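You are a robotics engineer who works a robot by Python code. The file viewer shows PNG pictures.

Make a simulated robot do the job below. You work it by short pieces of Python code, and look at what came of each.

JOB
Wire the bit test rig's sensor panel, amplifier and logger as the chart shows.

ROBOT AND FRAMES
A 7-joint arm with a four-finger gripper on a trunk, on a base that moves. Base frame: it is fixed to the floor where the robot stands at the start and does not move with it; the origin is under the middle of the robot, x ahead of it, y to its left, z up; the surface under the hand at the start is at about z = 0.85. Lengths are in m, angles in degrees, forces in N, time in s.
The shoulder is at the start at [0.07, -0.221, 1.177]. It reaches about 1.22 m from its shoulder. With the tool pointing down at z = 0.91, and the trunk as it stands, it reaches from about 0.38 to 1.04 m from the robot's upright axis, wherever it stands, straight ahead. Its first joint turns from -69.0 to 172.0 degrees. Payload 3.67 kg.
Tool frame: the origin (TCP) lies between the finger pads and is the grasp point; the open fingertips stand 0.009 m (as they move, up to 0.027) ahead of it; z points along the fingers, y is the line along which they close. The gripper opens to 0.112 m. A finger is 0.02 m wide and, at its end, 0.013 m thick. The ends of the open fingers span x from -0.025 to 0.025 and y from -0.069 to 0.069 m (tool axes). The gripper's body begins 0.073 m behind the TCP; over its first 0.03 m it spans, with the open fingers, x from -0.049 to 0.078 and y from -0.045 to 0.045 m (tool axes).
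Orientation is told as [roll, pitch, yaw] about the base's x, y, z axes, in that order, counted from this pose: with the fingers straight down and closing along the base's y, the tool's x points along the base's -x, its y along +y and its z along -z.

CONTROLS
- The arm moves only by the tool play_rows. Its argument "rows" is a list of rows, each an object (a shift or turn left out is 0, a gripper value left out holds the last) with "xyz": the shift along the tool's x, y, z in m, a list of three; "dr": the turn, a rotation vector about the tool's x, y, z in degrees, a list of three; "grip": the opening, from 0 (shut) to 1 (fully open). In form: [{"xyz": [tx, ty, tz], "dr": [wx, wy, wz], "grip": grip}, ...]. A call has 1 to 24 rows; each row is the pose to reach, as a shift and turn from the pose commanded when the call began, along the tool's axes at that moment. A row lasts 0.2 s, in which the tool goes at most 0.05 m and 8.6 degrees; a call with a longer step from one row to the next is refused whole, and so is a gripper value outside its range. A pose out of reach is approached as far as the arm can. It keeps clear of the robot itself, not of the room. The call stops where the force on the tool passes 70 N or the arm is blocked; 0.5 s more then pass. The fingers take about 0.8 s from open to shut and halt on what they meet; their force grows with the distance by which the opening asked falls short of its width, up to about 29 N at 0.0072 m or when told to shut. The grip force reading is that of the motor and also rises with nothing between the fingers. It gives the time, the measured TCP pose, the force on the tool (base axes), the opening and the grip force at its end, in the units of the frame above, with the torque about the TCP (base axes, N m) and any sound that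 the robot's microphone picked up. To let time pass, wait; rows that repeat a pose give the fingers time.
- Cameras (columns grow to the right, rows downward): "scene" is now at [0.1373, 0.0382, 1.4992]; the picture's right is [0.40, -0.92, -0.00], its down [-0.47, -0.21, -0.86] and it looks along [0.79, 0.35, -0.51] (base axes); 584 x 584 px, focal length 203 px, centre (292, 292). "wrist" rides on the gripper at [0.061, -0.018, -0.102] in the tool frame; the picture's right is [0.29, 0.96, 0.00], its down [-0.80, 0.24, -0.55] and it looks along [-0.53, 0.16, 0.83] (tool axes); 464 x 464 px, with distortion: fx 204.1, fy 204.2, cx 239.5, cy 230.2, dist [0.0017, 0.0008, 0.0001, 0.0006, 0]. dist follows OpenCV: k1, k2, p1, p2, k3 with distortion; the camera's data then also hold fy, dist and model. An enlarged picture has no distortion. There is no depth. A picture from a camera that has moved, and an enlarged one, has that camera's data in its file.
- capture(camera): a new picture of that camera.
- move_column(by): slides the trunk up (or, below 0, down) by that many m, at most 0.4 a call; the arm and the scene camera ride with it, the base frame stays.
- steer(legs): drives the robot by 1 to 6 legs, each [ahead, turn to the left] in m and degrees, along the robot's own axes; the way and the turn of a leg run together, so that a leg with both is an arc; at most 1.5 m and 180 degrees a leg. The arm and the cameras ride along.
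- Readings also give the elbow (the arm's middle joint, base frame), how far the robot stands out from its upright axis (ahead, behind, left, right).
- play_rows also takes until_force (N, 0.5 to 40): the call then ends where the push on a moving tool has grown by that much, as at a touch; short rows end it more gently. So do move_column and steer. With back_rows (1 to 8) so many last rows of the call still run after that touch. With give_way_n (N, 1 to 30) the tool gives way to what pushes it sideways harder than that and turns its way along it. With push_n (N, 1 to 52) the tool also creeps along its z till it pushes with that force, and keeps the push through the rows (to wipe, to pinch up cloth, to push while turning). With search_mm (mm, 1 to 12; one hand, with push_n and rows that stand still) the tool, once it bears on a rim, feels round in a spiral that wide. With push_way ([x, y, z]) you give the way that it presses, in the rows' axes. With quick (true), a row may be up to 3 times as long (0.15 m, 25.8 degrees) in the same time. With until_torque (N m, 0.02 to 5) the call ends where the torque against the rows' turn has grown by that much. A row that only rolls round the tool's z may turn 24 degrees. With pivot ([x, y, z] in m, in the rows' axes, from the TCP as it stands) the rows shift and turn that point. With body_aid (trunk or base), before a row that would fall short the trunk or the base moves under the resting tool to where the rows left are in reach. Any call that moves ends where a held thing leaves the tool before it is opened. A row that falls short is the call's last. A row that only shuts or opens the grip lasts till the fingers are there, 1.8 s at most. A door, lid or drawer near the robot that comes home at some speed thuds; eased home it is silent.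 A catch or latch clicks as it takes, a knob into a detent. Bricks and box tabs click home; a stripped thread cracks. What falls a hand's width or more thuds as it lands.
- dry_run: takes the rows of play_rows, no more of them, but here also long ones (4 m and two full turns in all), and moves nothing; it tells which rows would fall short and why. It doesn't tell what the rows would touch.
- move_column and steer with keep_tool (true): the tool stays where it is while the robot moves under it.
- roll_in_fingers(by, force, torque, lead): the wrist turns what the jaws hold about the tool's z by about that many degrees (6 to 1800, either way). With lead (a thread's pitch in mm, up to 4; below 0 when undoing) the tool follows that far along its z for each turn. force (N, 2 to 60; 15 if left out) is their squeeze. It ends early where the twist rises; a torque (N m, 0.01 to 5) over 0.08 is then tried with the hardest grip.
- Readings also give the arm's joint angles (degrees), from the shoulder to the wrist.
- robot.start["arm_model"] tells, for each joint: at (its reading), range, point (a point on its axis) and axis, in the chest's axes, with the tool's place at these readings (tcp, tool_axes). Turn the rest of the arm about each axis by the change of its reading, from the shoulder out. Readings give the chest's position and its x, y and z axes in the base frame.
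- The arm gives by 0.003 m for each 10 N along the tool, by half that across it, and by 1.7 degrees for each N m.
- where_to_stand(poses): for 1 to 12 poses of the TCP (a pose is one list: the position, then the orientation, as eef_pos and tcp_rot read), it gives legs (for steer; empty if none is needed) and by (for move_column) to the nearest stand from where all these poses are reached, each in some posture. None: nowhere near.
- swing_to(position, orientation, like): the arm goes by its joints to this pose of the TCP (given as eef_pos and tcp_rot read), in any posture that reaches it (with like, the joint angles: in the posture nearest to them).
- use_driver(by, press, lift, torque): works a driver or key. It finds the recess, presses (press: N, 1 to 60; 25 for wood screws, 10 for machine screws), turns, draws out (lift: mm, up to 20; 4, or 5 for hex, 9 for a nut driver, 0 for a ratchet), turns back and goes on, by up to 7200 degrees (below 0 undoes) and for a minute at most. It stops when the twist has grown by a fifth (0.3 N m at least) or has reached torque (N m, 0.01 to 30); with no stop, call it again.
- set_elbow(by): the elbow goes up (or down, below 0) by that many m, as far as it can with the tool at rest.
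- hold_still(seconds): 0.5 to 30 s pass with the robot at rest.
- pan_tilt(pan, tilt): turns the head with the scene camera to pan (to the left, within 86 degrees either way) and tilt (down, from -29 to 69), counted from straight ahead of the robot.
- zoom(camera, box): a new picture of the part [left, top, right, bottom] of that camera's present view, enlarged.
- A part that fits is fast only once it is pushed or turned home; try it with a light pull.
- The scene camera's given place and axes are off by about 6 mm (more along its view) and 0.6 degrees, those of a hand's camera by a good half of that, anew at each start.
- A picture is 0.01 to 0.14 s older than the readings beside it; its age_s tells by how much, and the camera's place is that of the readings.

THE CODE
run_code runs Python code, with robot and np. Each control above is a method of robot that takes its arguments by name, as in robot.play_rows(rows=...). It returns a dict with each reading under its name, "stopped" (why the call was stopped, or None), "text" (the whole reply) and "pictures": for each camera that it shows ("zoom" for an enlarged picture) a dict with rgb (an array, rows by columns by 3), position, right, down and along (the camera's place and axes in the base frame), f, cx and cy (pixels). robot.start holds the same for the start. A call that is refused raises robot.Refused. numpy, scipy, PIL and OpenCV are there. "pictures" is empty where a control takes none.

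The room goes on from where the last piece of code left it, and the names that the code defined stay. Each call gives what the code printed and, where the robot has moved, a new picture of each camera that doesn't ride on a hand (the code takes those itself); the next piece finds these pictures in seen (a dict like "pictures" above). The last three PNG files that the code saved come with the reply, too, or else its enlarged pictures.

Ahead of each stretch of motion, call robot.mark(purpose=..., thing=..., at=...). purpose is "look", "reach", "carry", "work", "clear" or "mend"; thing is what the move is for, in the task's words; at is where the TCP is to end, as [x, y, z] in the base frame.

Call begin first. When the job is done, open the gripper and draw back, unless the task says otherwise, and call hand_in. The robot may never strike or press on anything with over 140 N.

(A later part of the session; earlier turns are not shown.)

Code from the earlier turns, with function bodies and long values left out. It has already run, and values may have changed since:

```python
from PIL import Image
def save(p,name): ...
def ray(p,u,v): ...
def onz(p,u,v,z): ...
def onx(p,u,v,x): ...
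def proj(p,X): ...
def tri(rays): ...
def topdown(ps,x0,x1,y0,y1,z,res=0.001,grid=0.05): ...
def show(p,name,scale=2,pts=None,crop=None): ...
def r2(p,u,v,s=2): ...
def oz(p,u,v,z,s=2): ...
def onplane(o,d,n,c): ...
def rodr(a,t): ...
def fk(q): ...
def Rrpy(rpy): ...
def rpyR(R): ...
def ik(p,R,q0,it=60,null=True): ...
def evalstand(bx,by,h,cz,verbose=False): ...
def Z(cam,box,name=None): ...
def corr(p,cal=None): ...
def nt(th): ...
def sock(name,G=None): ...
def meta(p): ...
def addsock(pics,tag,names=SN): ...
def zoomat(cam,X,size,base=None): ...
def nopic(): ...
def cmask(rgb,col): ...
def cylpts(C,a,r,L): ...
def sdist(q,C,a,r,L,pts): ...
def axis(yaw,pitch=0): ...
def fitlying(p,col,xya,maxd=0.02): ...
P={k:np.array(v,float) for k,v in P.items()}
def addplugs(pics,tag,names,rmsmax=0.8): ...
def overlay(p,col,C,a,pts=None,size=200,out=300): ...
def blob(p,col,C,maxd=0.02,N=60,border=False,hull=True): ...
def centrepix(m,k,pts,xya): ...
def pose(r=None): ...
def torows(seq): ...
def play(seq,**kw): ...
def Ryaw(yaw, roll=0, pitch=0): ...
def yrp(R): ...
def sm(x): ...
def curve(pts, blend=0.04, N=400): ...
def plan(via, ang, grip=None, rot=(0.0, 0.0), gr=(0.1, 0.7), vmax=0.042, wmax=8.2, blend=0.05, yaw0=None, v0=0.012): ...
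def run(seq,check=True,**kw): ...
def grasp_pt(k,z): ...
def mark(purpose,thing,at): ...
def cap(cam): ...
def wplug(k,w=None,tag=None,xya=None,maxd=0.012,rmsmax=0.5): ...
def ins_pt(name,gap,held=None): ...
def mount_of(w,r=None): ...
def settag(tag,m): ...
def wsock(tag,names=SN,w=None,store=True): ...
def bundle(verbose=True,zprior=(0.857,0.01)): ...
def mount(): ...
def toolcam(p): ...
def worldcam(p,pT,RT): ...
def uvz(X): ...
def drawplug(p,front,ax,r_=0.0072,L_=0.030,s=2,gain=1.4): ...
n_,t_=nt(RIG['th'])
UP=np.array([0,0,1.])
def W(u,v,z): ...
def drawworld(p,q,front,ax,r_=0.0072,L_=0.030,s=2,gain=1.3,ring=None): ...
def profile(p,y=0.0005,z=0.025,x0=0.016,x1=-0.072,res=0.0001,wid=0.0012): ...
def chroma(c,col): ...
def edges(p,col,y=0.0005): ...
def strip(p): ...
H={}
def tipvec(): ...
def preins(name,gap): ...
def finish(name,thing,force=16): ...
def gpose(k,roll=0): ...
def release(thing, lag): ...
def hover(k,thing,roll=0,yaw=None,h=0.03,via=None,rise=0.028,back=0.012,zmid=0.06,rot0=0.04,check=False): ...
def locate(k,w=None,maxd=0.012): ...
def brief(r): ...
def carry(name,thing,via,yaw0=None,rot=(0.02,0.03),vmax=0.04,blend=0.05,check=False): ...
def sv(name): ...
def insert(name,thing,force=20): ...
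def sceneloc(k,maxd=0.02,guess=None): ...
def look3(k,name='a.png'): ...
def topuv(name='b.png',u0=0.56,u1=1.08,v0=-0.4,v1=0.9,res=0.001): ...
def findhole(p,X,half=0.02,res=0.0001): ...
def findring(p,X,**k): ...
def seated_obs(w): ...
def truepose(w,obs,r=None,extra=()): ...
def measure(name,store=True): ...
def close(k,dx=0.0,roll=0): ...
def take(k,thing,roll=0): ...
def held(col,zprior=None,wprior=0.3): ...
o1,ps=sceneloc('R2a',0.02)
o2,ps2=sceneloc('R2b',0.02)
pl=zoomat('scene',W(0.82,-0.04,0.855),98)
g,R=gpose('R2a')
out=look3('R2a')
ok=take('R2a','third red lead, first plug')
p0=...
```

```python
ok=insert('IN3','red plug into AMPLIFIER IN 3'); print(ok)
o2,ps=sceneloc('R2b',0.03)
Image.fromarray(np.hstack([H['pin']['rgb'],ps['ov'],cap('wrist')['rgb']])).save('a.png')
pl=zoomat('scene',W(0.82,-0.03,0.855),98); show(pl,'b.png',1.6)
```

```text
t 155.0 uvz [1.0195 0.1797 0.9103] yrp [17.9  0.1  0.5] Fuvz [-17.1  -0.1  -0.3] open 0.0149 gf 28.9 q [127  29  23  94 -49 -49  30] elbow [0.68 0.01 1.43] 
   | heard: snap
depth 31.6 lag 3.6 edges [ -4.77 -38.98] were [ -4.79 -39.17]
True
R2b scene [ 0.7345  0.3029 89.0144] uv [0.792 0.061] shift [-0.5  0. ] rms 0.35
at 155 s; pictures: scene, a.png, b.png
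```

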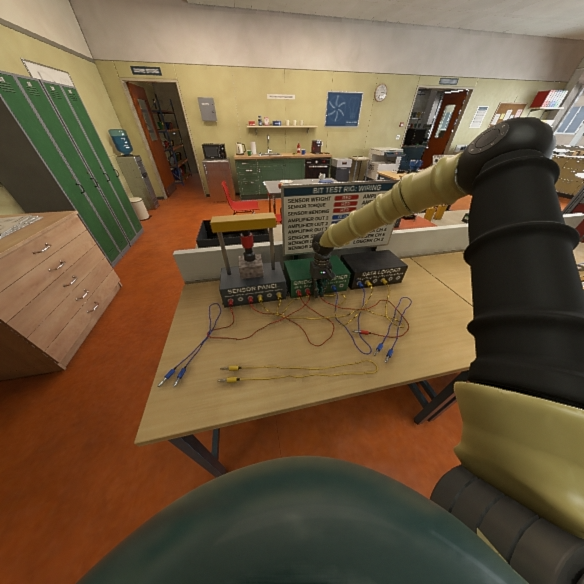

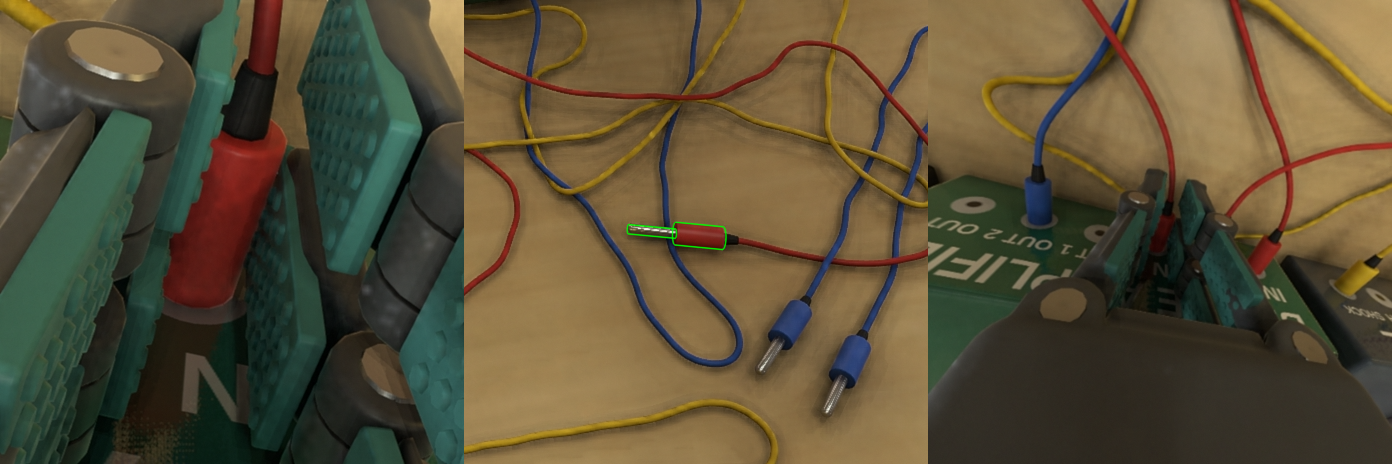

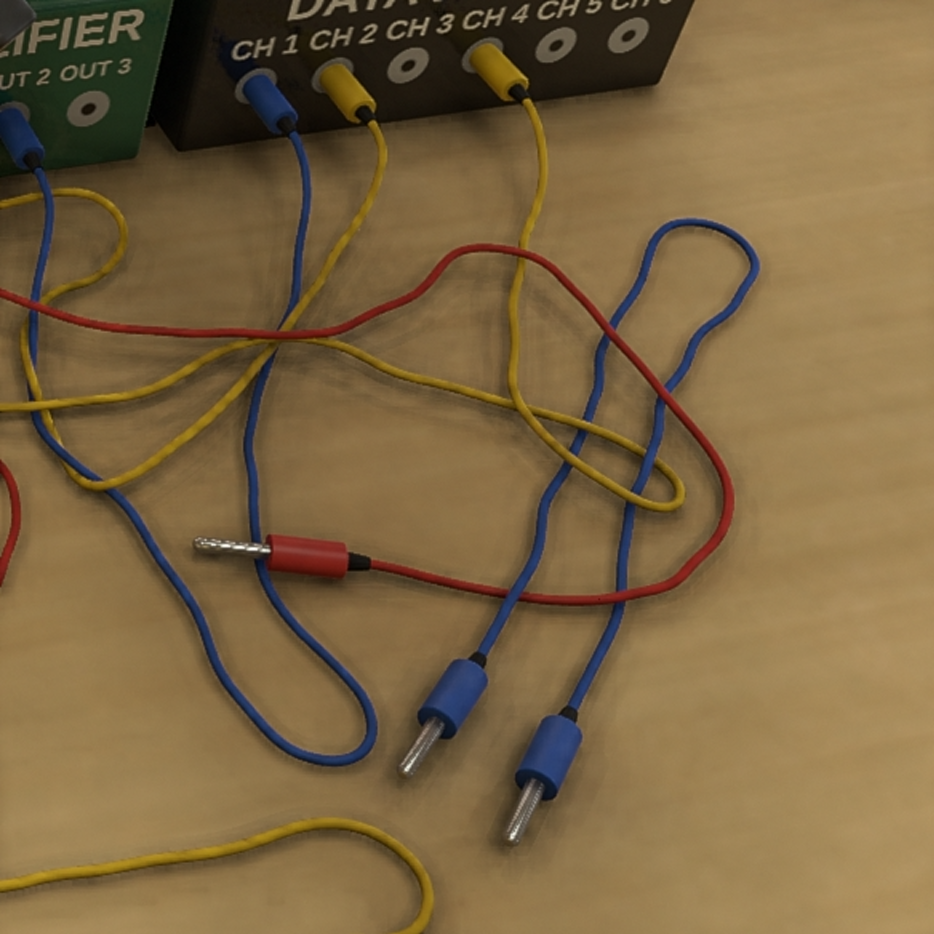

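```python
P['R2b']=o2
o1,ps=sceneloc('B3a',0.03); P['B3a']=o1
release('red plug in AMPLIFIER IN 3',min(H['lag'],0.005))
p0,Rt=pose(); g,R=gpose('B3a')
r=hover('B3a','second blue lead, first plug',via=[p0+UP*0.042-n_*0.02,g+UP*0.07+n_*0.04+t_*0.025],check=True)
out=look3('B3a')
```

```text
B3a scene [  0.6725   0.258  143.8443] uv [0.719 0.037] shift [ 3.4 -2. ] rms 0.66
t 155.9 uvz [1.0217 0.1795 0.9118] yrp [17.9  0.   0. ] Fuvz [ 0.5  0.2 -0.8] open 0.0273 gf 0.1 q [127  28  22  94 -50 -49  31] elbow [0.69 0.01 1.43] 
19 rows
dry: every row is in reach
t 160.1 uvz [0.729  0.0247 0.9087] yrp [143.9   0.    0.1] Fuvz [ 0.2  0.8 -0.4] open 0.0273 gf 0.1 q [162  72   2 130 -87 -66 -82] elbow [ 0.38 -0.25  1.32] 
B3a [  0.6728   0.2596 144.271 ] shift mm [0.3 1.6] dyaw 0.4 median res 0.11
at 160 s; pictures: scene, a.png
```

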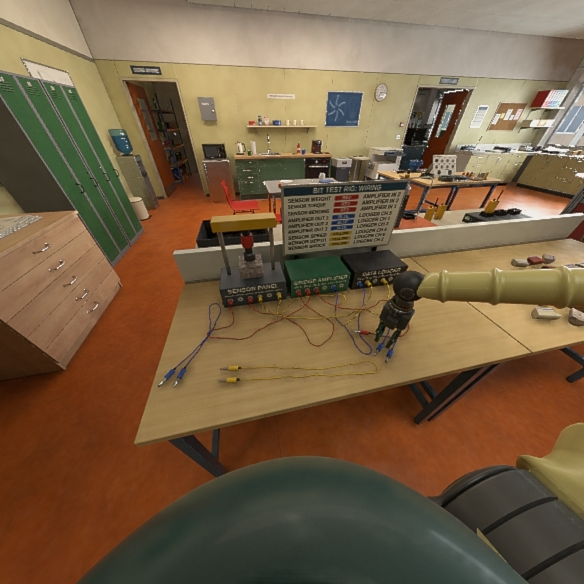

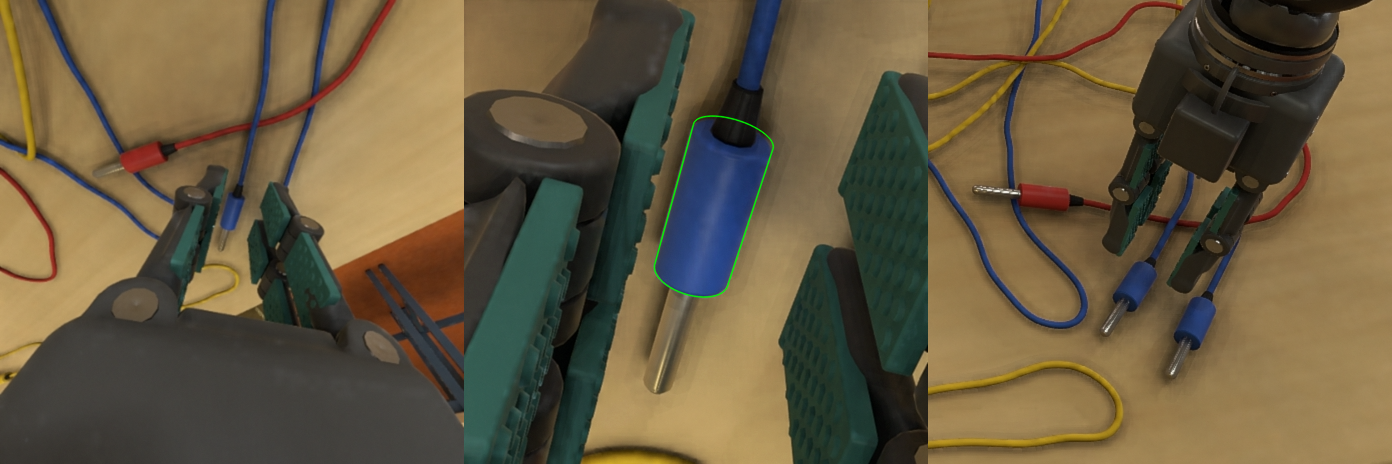

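```python
P['B3a']=out
ok=take('B3a','second blue lead, first plug'); print(ok)
if ok:
    p0,Rt=pose(); v=sv('OUT3')
    e=carry('OUT3','blue lead to AMPLIFIER OUT 3',[p0+UP*0.065+n_*0.01,W(0.935,v-0.005,0.953),W(0.957,v,0.917)],rot=(0.025,0.04),vmax=0.035,blend=0.04)
    topuv(v0=-0.5,v1=0.6)
```

```text
t 161.0 uvz [0.7279 0.0261 0.8785] yrp [144.5   0.1   0.1] Fuvz [-0.1  0.8  0. ] open 0.0273 gf 0.0 q [156  72   4 130 -90 -64 -81] elbow [ 0.4  -0.25  1.32] 
before closing [ -4.06 -38.23]
t 161.6 uvz [0.7289 0.0257 0.8809] yrp [144.5   0.1   0.1] Fuvz [ 0.7  0.9 -0.4] open 0.0144 gf 28.9 q [157  72   4 130 -90 -64 -82] elbow [ 0.4  -0.25  1.32] 
held: edges [ -3.66 -37.6 ] z picture 24.1 prior 24.7 -> z 24.3 front -31.5
True
19 rows
t 165.9 uvz [0.9793 0.0525 0.9091] yrp [17.8  0.5  0. ] Fuvz [ 0.9 -0.9  0.1] open 0.0148 gf 29.0 q [131  42  19  97 -58 -51  26] elbow [ 0.62 -0.09  1.42] 
held: edges [ -3.65 -37.57] z picture 24.2 prior 24.7 -> z 24.3 front -31.5
OUT3 ring r11.0 dv-0.1 dz0.2
CH1 plug dv-0.6 dz0.1 | IN1 plug dv0.3 dz-0.0 | IN2 plug dv0.2 dz-0.0
true-reading uvz [-1.9 -1.1  0.6] yaw,roll,pitch [17.83  0.48 -0.03] tip to hole u,v,z [10.7  1.7  3.1] target seen True
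at 166 s; pictures: scene, a.png, b.png
```

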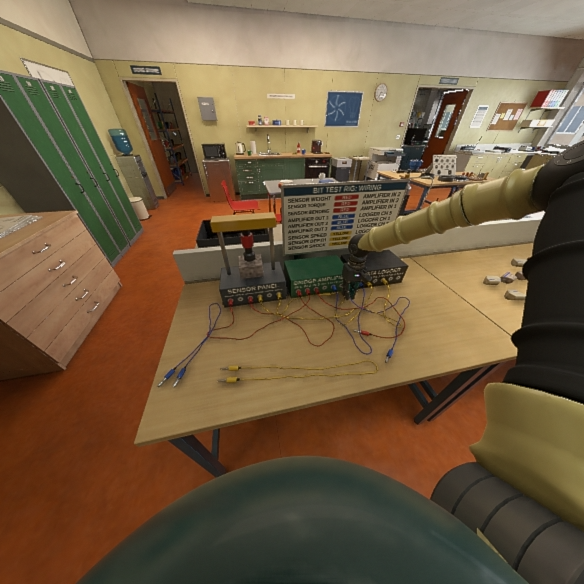

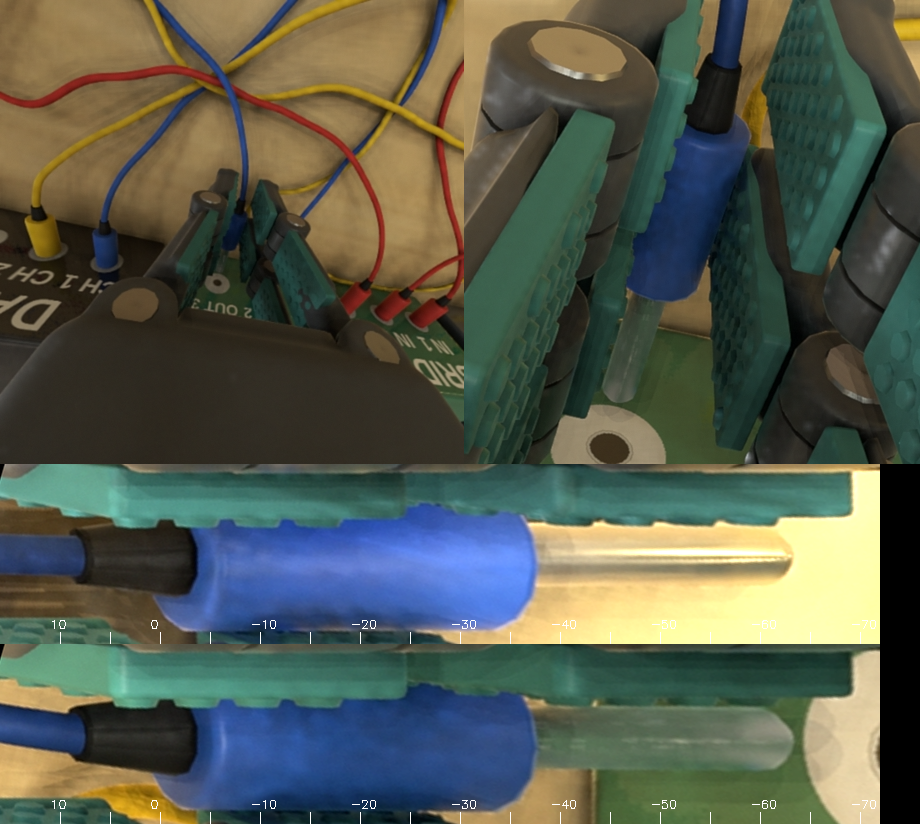

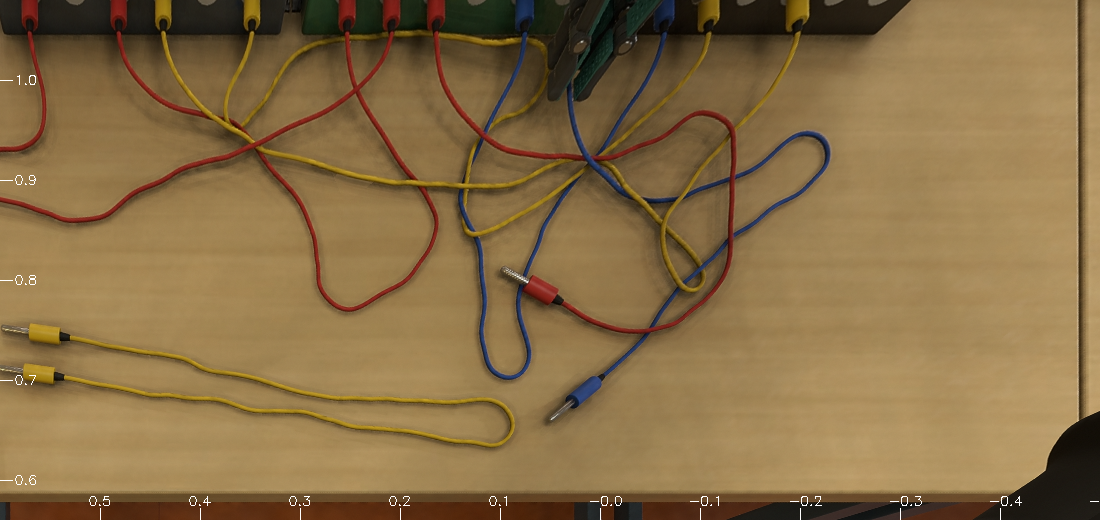

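```python
ok=insert('OUT3','blue plug into AMPLIFIER OUT 3'); print(ok)
o2,ps=sceneloc('R2b',0.03,guess=np.r_[P['R2b'][:2],75])
Image.fromarray(np.hstack([H['pin']['rgb'],ps['ov'],cap('wrist')['rgb']])).save('a.png')
```

```text
t 168.6 uvz [1.0195 0.0533 0.9137] yrp [17.9 -0.1  0.8] Fuvz [-17.4   3.3  -0.2] open 0.0145 gf 28.3 q [127  39  22  90 -54 -54  22] elbow [ 0.64 -0.07  1.4 ] 
   | heard: snap
depth 29.5 lag 5.7 edges [ -3.63 -37.37] were [ -3.65 -37.57]
True
R2b scene [ 0.7312  0.3014 78.3047] uv [0.789 0.06 ] shift [-3.3 -1.5] rms 0.32
at 169 s; pictures: scene, a.png
```

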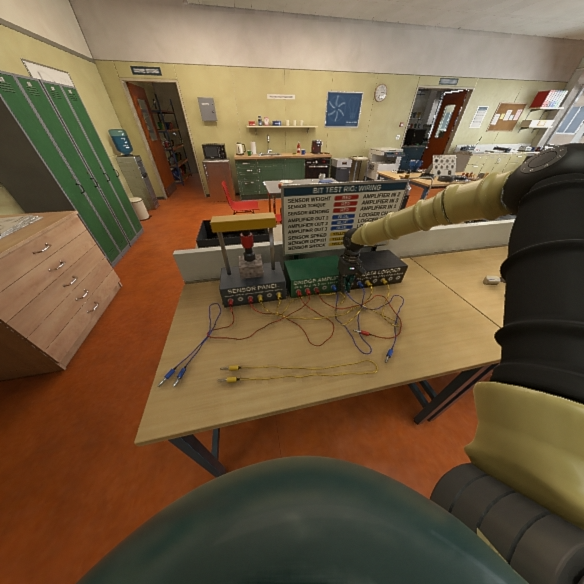

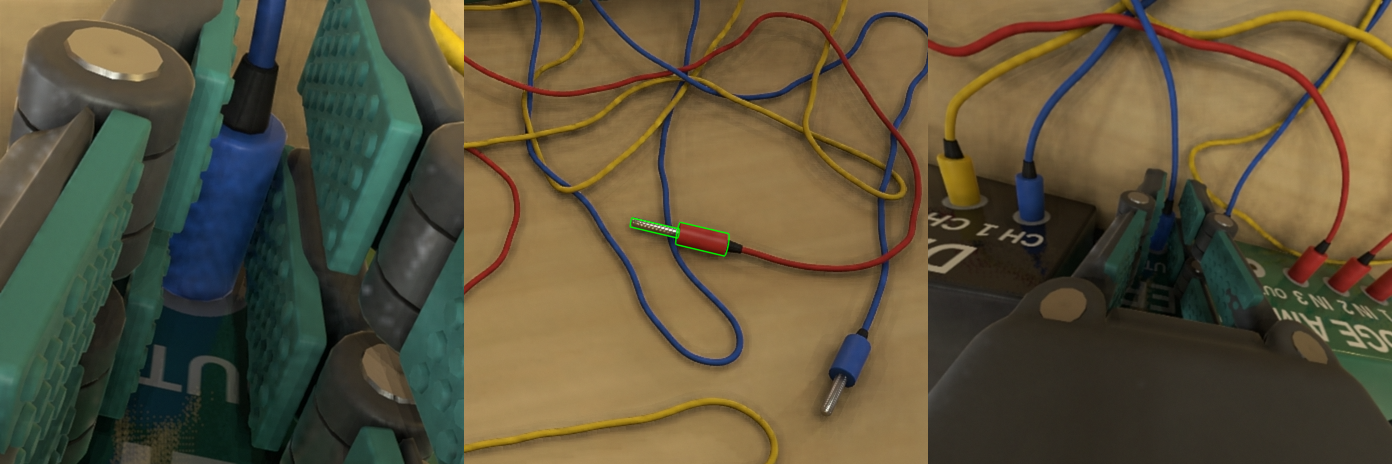

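```python
P['R2b']=o2
release('blue plug in AMPLIFIER OUT 3',min(H['lag'],0.005))
p0,Rt=pose(); g,R=gpose('R2b')
r=hover('R2b','third red lead, second plug',via=[p0+UP*0.042-n_*0.02,g+UP*0.068+n_*0.04])
out=look3('R2b')
```

```text
t 169.5 uvz [1.0202 0.0531 0.9138] yrp [18.   0.   0.1] Fuvz [ 0.3  0.5 -0.3] open 0.0276 gf 0.1 q [128  39  22  90 -55 -54  23] elbow [ 0.64 -0.07  1.4 ] 
11 rows
t 172.2 uvz [0.781  0.048  0.9077] yrp [78.5 -0.1  0.1] Fuvz [ 0.5 -0.5  0. ] open 0.0276 gf 0.1 q [150  60   9 125 -80 -56 -17] elbow [ 0.46 -0.2   1.39] 
R2b [ 0.7323  0.302  76.6094] shift mm [1.1 0.6] dyaw -1.7 median res 0.08
at 172 s; pictures: scene, a.png
```

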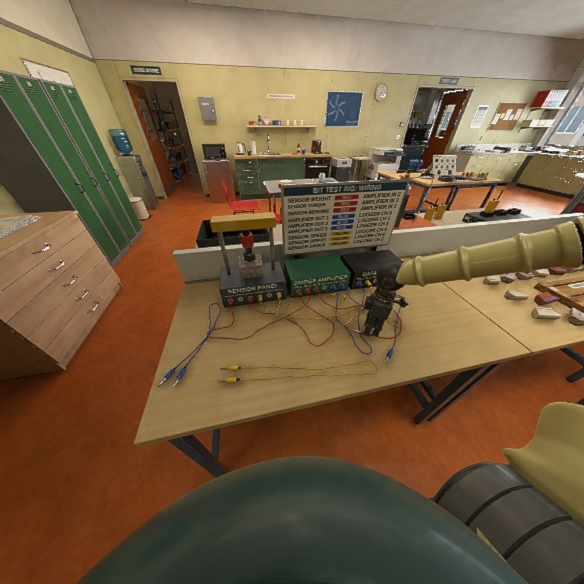

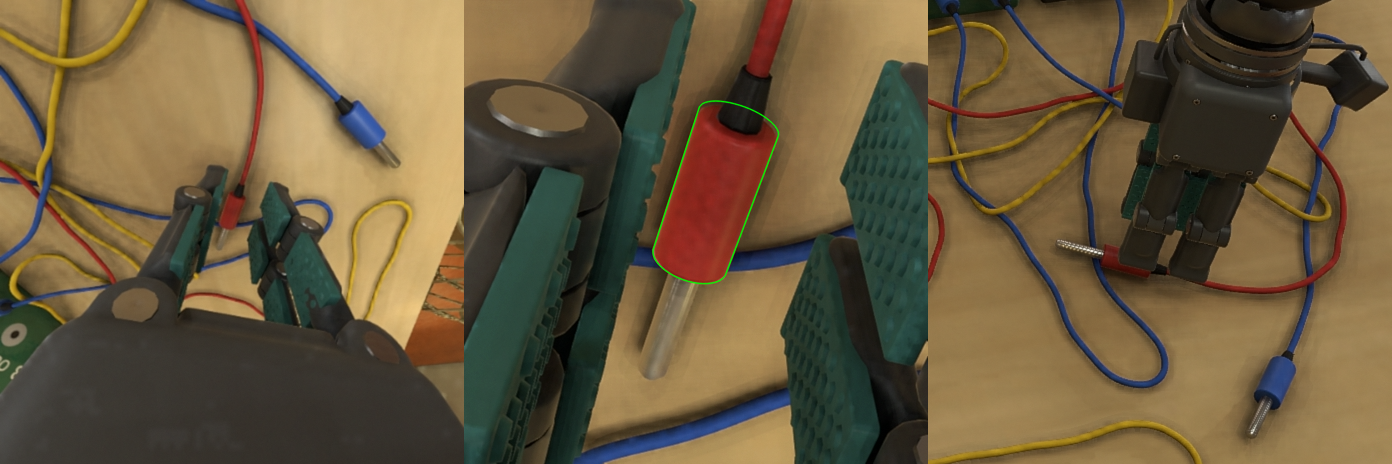

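```python
P['R2b']=out; XF=-0.0313; ZIN=0.0232
ok=take('R2b','third red lead, second plug'); print(ok); XF=-0.0305; ZIN=0.0226
if ok:
    p0,Rt=pose(); v=sv('TORQUE')
    e=carry('TORQUE','red lead to SENSOR TORQUE',[p0+UP*0.065+t_*0.01,W(0.90,0.3,0.955),W(0.943,v-0.02,0.953),W(0.957,v,0.917)],rot=(0.025,0.04),vmax=0.033,blend=0.04)
    topuv(v0=-0.4,v1=0.85)
```

```text
t 173.1 uvz [0.7802 0.0454 0.8804] yrp [76.5  0.   0. ] Fuvz [0.7 0.3 1.1] open 0.0276 gf 0.1 q [146  59   9 124 -82 -54 -14] elbow [ 0.48 -0.2   1.38] 
before closing [ -3.6  -37.07]
t 173.6 uvz [0.7802 0.0449 0.88  ] yrp [76.5  0.1  0. ] Fuvz [-0.2  0.2  0.9] open 0.0145 gf 28.8 q [146  59   9 124 -82 -54 -14] elbow [ 0.48 -0.2   1.38] 
held: edges [ -4.23 -37.98] z picture 24.7 prior 25.2 -> z 24.9 front -32.3
True
20 rows
t 178.2 uvz [0.9796 0.5226 0.9128] yrp [18.1 -0.2  0. ] Fuvz [-0.5  0.1 -0.4] open 0.0145 gf 28.7 q [122   5  38  92 -48 -49  56] elbow [0.74 0.22 1.43] 
held: edges [ -4.23 -38.01] z picture 24.6 prior 25.2 -> z 24.8 front -32.3
TORQUE hole r3.7 dv1.0 dz-0.4 | DEPTH ring r11.1 dv0.5 dz0.3
SPEED plug dv0.5 dz-0.0
true-reading uvz [-0.7 -0.4  0.3] yaw,roll,pitch [18.03 -0.14 -0.07] tip to hole u,v,z [ 8.2 -0.8  0.2] target seen True
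at 178 s; pictures: scene, a.png, b.png
```

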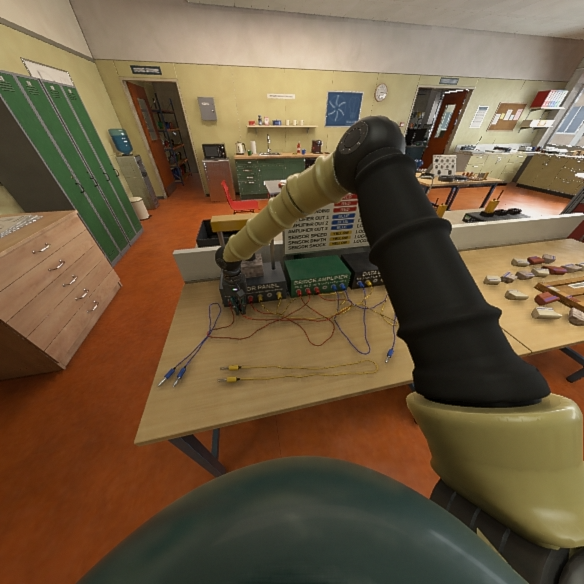

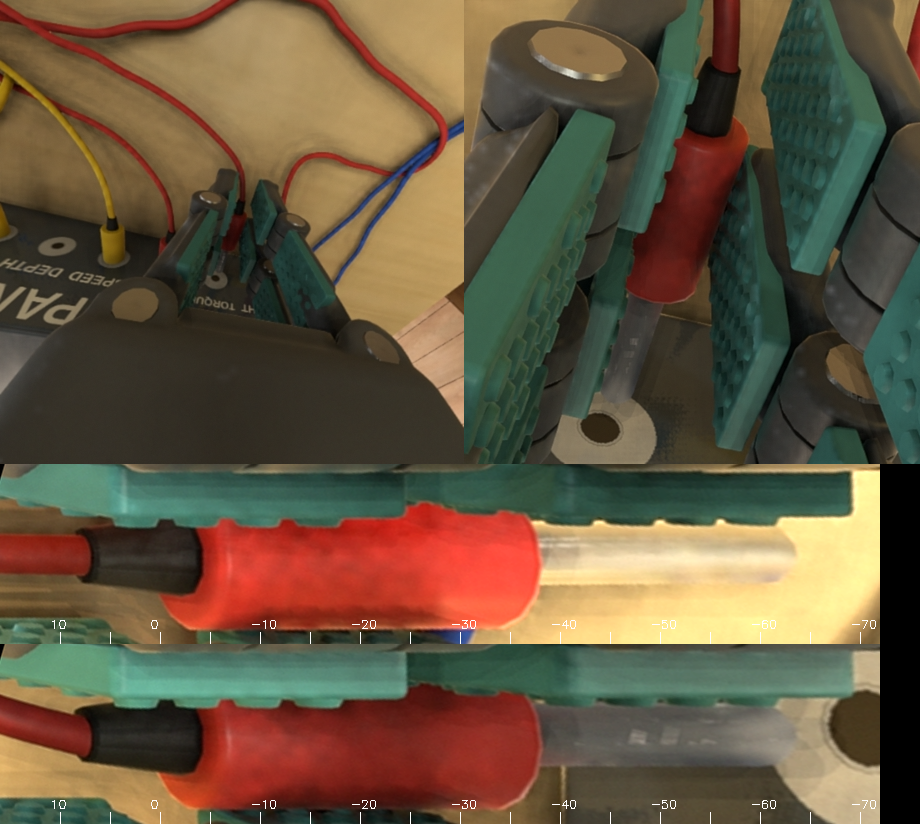

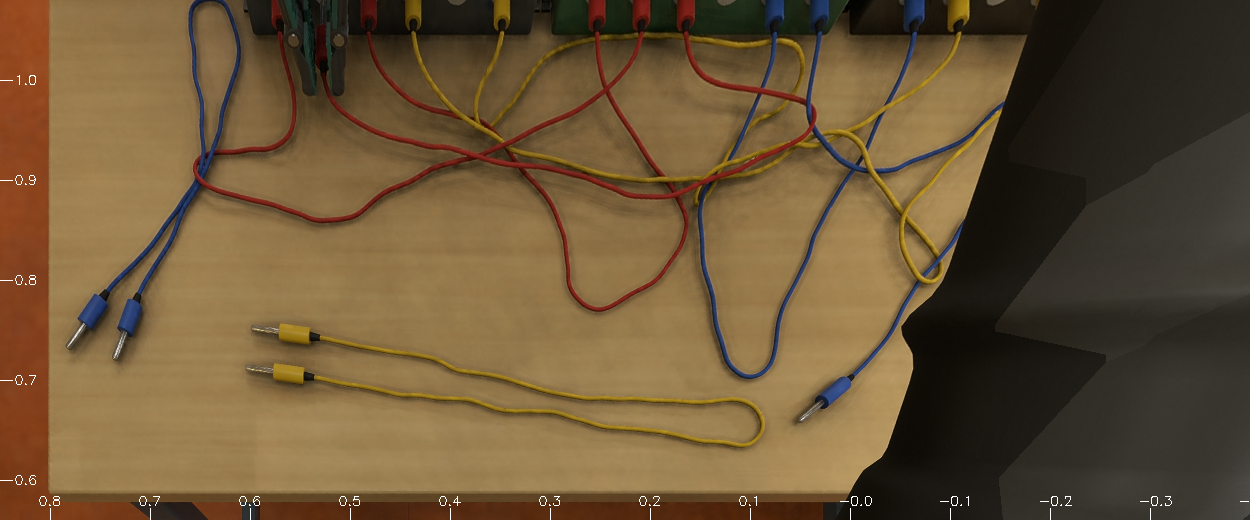

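```python
ok=insert('TORQUE','red plug into SENSOR TORQUE'); print(ok)
o1,ps=sceneloc('B1a',0.02,guess=np.r_[W(0.767,0.757,0)[:2],168]); o2,ps2=sceneloc('B1b',0.02,guess=np.r_[W(0.765,0.72,0)[:2],180])
Image.fromarray(np.hstack([H['pin']['rgb'],ps2['ov'],cap('wrist')['rgb']])).save('a.png')
pl=zoomat('scene',W(0.9,0.66,0.855),98); show(pl,'b.png',1.5)
```

```text
t 180.7 uvz [1.0178 0.5217 0.9145] yrp [18.3 -0.2  0.5] Fuvz [-15.2   0.    3.9] open 0.0145 gf 28.4 q [120   5  38  85 -46 -53  51] elbow [0.76 0.23 1.41] 
   | heard: snap
depth 29.9 lag 5.3 edges [ -4.21 -37.88] were [ -4.23 -38.01]
True
B1a scene [  0.4974   0.9558 162.8282] uv [0.769 0.755] shift [ 2.2 -1.4] rms 0.38
B1b scene [  0.5031   0.9192 177.7765] uv [0.763 0.719] shift [-1.6 -2.1] rms 0.41
at 181 s; pictures: scene, a.png, b.png
```

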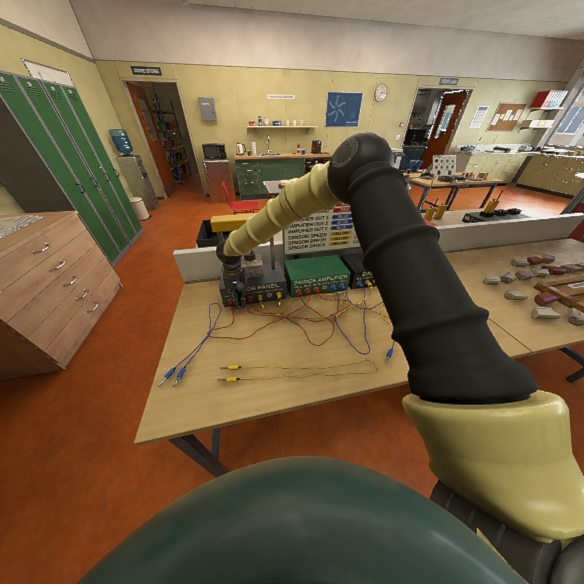

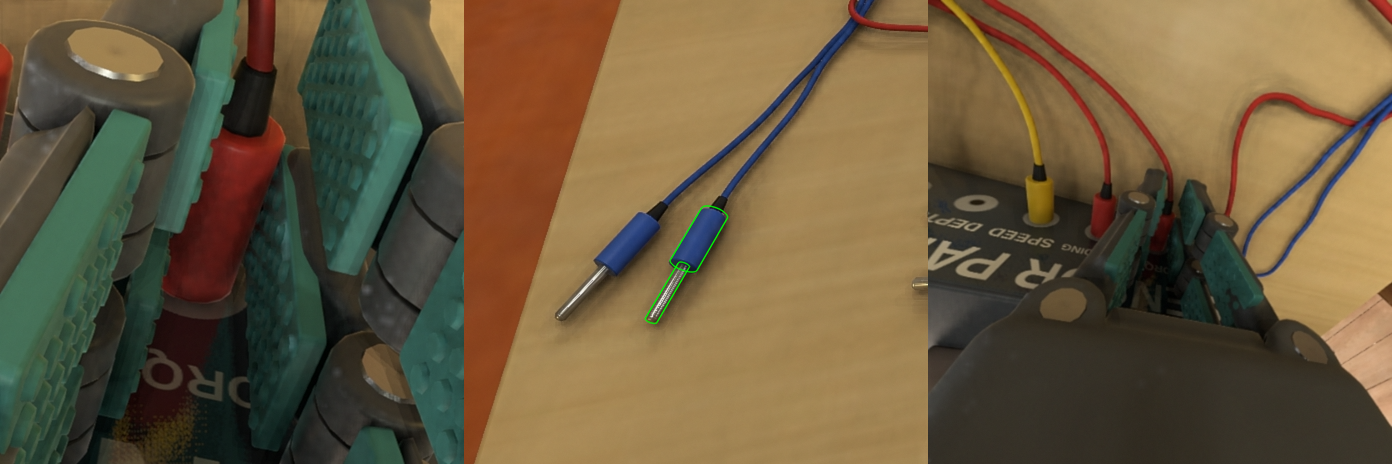

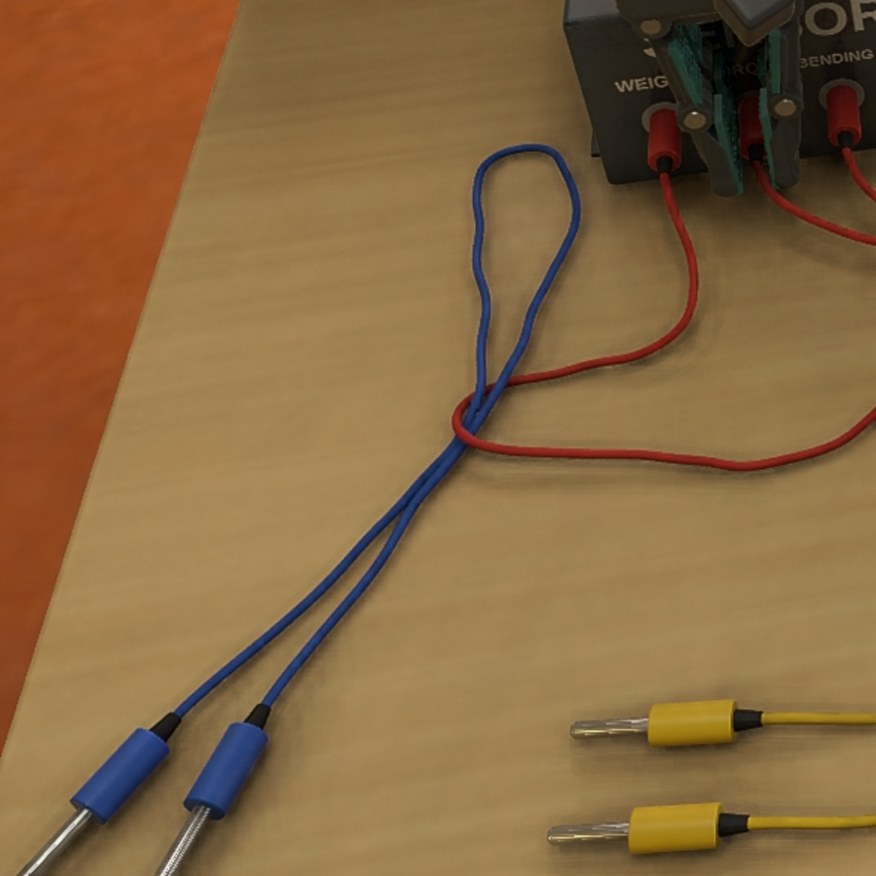

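```python
P['B1a']=o1; P['B1b']=o2
OPEN=0.023
release('red plug in SENSOR TORQUE',min(H['lag'],0.005)); OPEN=0.027
p0,Rt=pose(); g,R=gpose('B1b')
r=hover('B1b','third blue lead, first plug',via=[p0+UP*0.042-n_*0.02,g+UP*0.068+n_*0.035-t_*0.03],check=True)
out=look3('B1b')
```

```text
t 181.5 uvz [1.018  0.5212 0.912 ] yrp [18.2  0.2  0.2] Fuvz [-1.2  0.2  0.9] open 0.0222 gf 0.0 q [120   5  38  86 -46 -52  51] elbow [0.75 0.23 1.41] 
23 rows
dry: every row is in reach
t 186.5 uvz [0.7782 0.7145 0.907 ] yrp [177.8   0.3   0.1] Fuvz [-0.9 -0.4 -0.5] open 0.0222 gf 0.0 q [111   0  64 103 -73 -62 -65] elbow [0.78 0.29 1.35] 
B1b [  0.5017   0.9198 177.9154] shift mm [-1.4  0.6] dyaw 0.1 median res 0.06
at 187 s; pictures: scene, a.png
```

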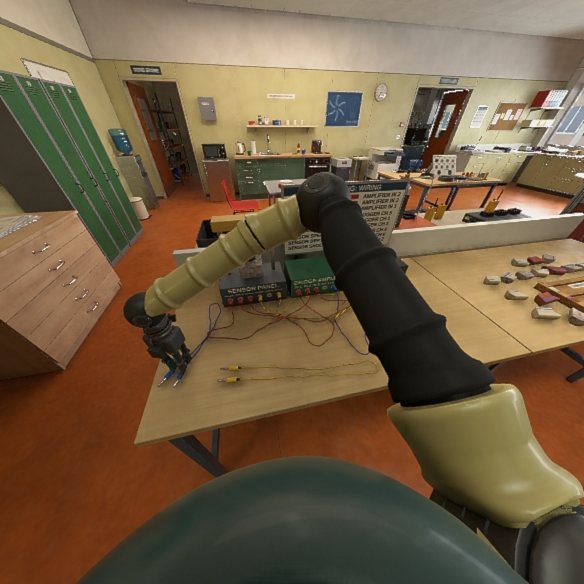

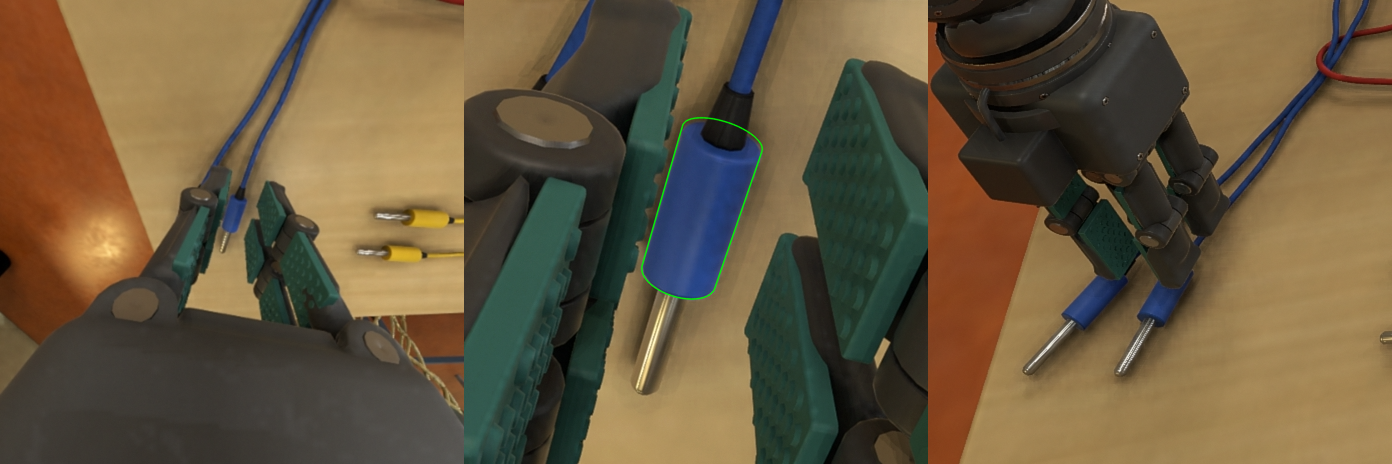

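```python
P['B1b']=out+[0,-0.0008,-2.5]; ZIN=0.023
ok=take('B1b','third blue lead, first plug'); print(ok); ZIN=0.0226
if ok:
    p0,Rt=pose(); mark('carry','blue lead to AMPLIFIER OUT 1',preins('OUT1',-0.03))
    seq=plan([p0+UP*0.06-t_*0.01,W(0.75,0.55,0.945),W(0.79,0.33,0.95)],[45],rot=(0.025,0.0),vmax=0.035,yaw0=178); print(len(seq))
    r=run(seq,check=True); held('B')
    topuv('a.png',v0=-0.3,v1=0.85)
```

```text
t 187.6 uvz [0.7765 0.7129 0.8794] yrp [175.3  -0.2   0. ] Fuvz [-0.1 -0.2  0.3] open 0.0222 gf 0.1 q [110  -1  62 103 -75 -60 -61] elbow [0.78 0.29 1.34] 
before closing [ -3.73 -37.51]
t 188.1 uvz [0.7766 0.7122 0.8801] yrp [175.3  -0.2  -0.1] Fuvz [-0.3 -0.3  0.8] open 0.0149 gf 29.6 q [110  -1  62 103 -75 -60 -62] elbow [0.78 0.29 1.34] 
held: edges [ -3.56 -37.1 ] z picture 25.4 prior 24.8 -> z 25.2 front -31.7
True
19
dry: every row is in reach
t 192.3 uvz [0.788  0.3308 0.9514] yrp [44.9  0.1  0. ] Fuvz [ 0.3 -0.7  0.1] open 0.0149 gf 28.6 q [136  30  33 128 -69 -47  43] elbow [0.63 0.   1.49] 
held: edges [ -3.58 -37.07] z picture 25.5 prior 24.8 -> z 25.3 front -31.7
at 192 s; pictures: scene, a.png
```

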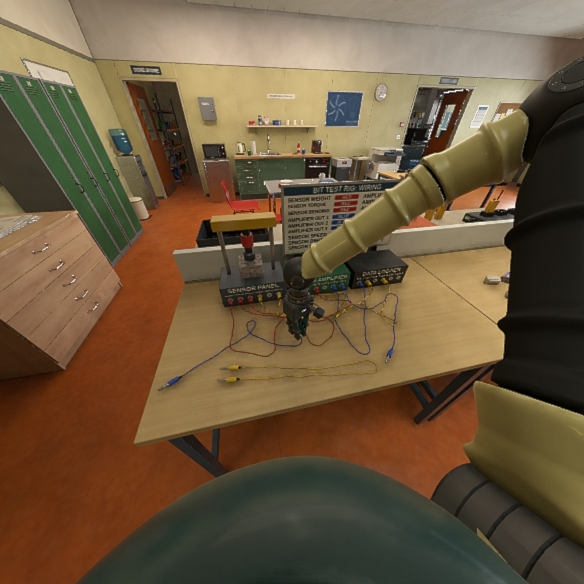

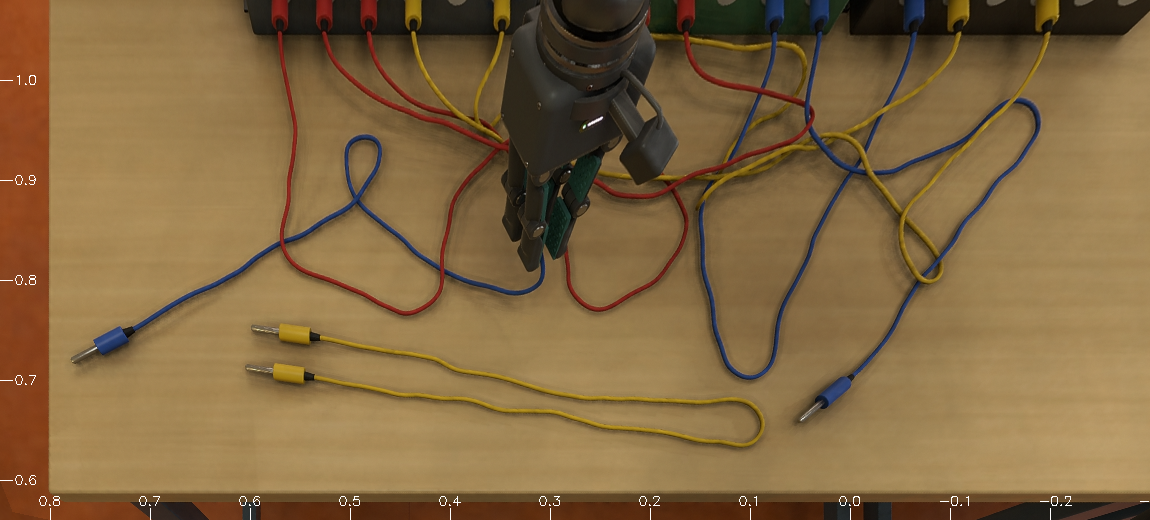

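```python
v=sv('OUT1')
e=carry('OUT1','blue lead to AMPLIFIER OUT 1',[W(0.955,v+0.012,0.955),W(0.966,v,0.918)],rot=(0.0,0.05),vmax=0.033,blend=0.035)
pl=zoomat('scene',W(0.98,0.137,0.87),98); show(pl,'b.png',1.5)
```

```text
11 rows
t 194.9 uvz [0.979  0.1368 0.9143] yrp [18.  -0.1 -0.2] Fuvz [ 0.2  0.7 -0.3] open 0.0149 gf 29.1 q [128  39  27 100 -62 -53  36] elbow [ 0.64 -0.07  1.41] 
held: edges [ -3.57 -37.17] z picture 25.2 prior 24.8 -> z 25.1 front -31.7
DEPTH ring r11.4 dv3.5 dz-1.2 | OUT1 hole r3.7 dv1.3 dz-1.1
SHOCK plug dv3.3 dz-1.3 | OUT3 plug dv0.5 dz-0.3
true-reading uvz [-0.3 -0.7  0.3] yaw,roll,pitch [18.02 -0.04 -0.23] tip to hole u,v,z [ 9.   1.1 -1.2] target seen True
at 195 s; pictures: scene, a.png, b.png
```

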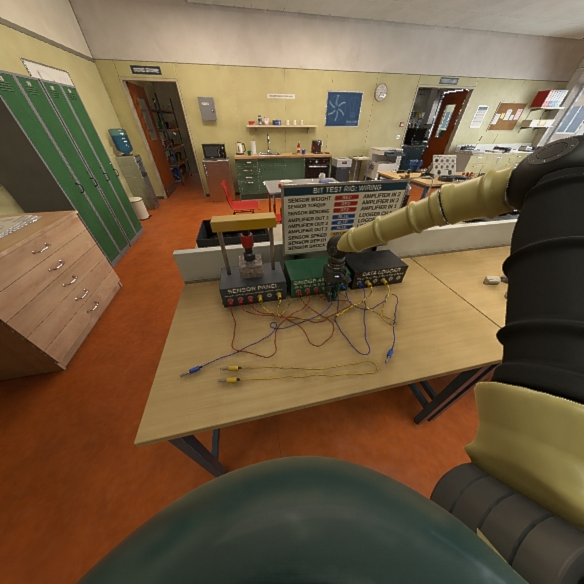

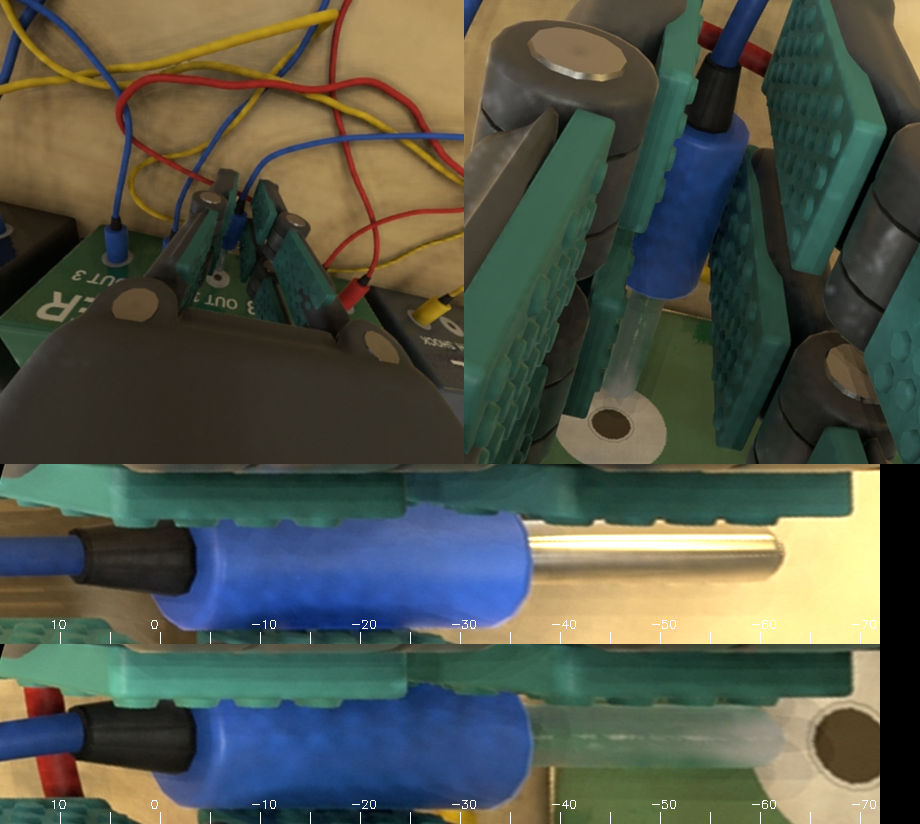

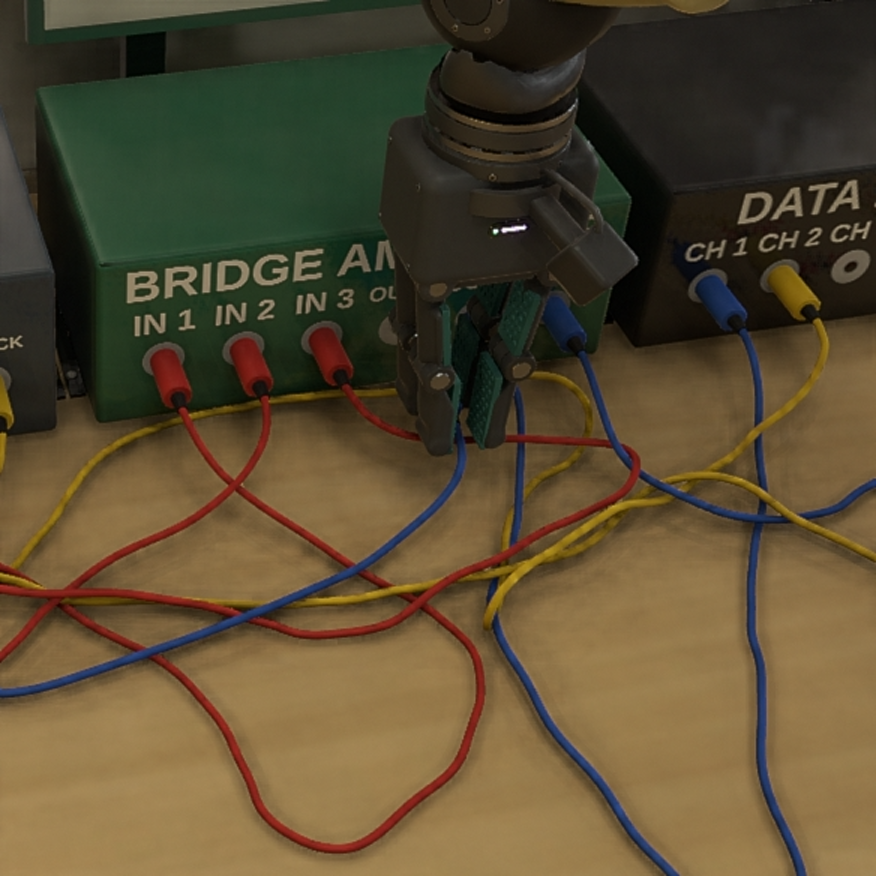

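```python
ok=insert('OUT1','blue plug into AMPLIFIER OUT 1'); print(ok)
sb=cap('scene'); X=onz(corr(sb),196,370,0.857); print(X,uvz(X))
o1,ps=sceneloc('B1a',0.06,guess=np.r_[X[:2],130])
Image.fromarray(np.hstack([H['pin']['rgb'],ps['ov'],cap('wrist')['rgb']])).save('a.png')
topuv(v0=-0.35,v1=0.85)
```

```text
t 197.6 uvz [1.0204 0.1369 0.9136] yrp [18.1 -0.1  0.5] Fuvz [-12.2   0.8   0.7] open 0.0144 gf 28.9 q [125  37  29  93 -59 -56  32] elbow [ 0.66 -0.05  1.39] 
   | heard: snap
depth 32.2 lag 3.0 edges [ -3.53 -37.02] were [ -3.57 -37.17]
True
[0.5159 0.8765 0.857 ] [0.7617 0.6739 0.857 ]
B1a scene [  0.5221   0.8791 125.3465] uv [0.768 0.675] shift [6.2 2.7] rms 0.25
at 198 s; pictures: scene, a.png, b.png
```

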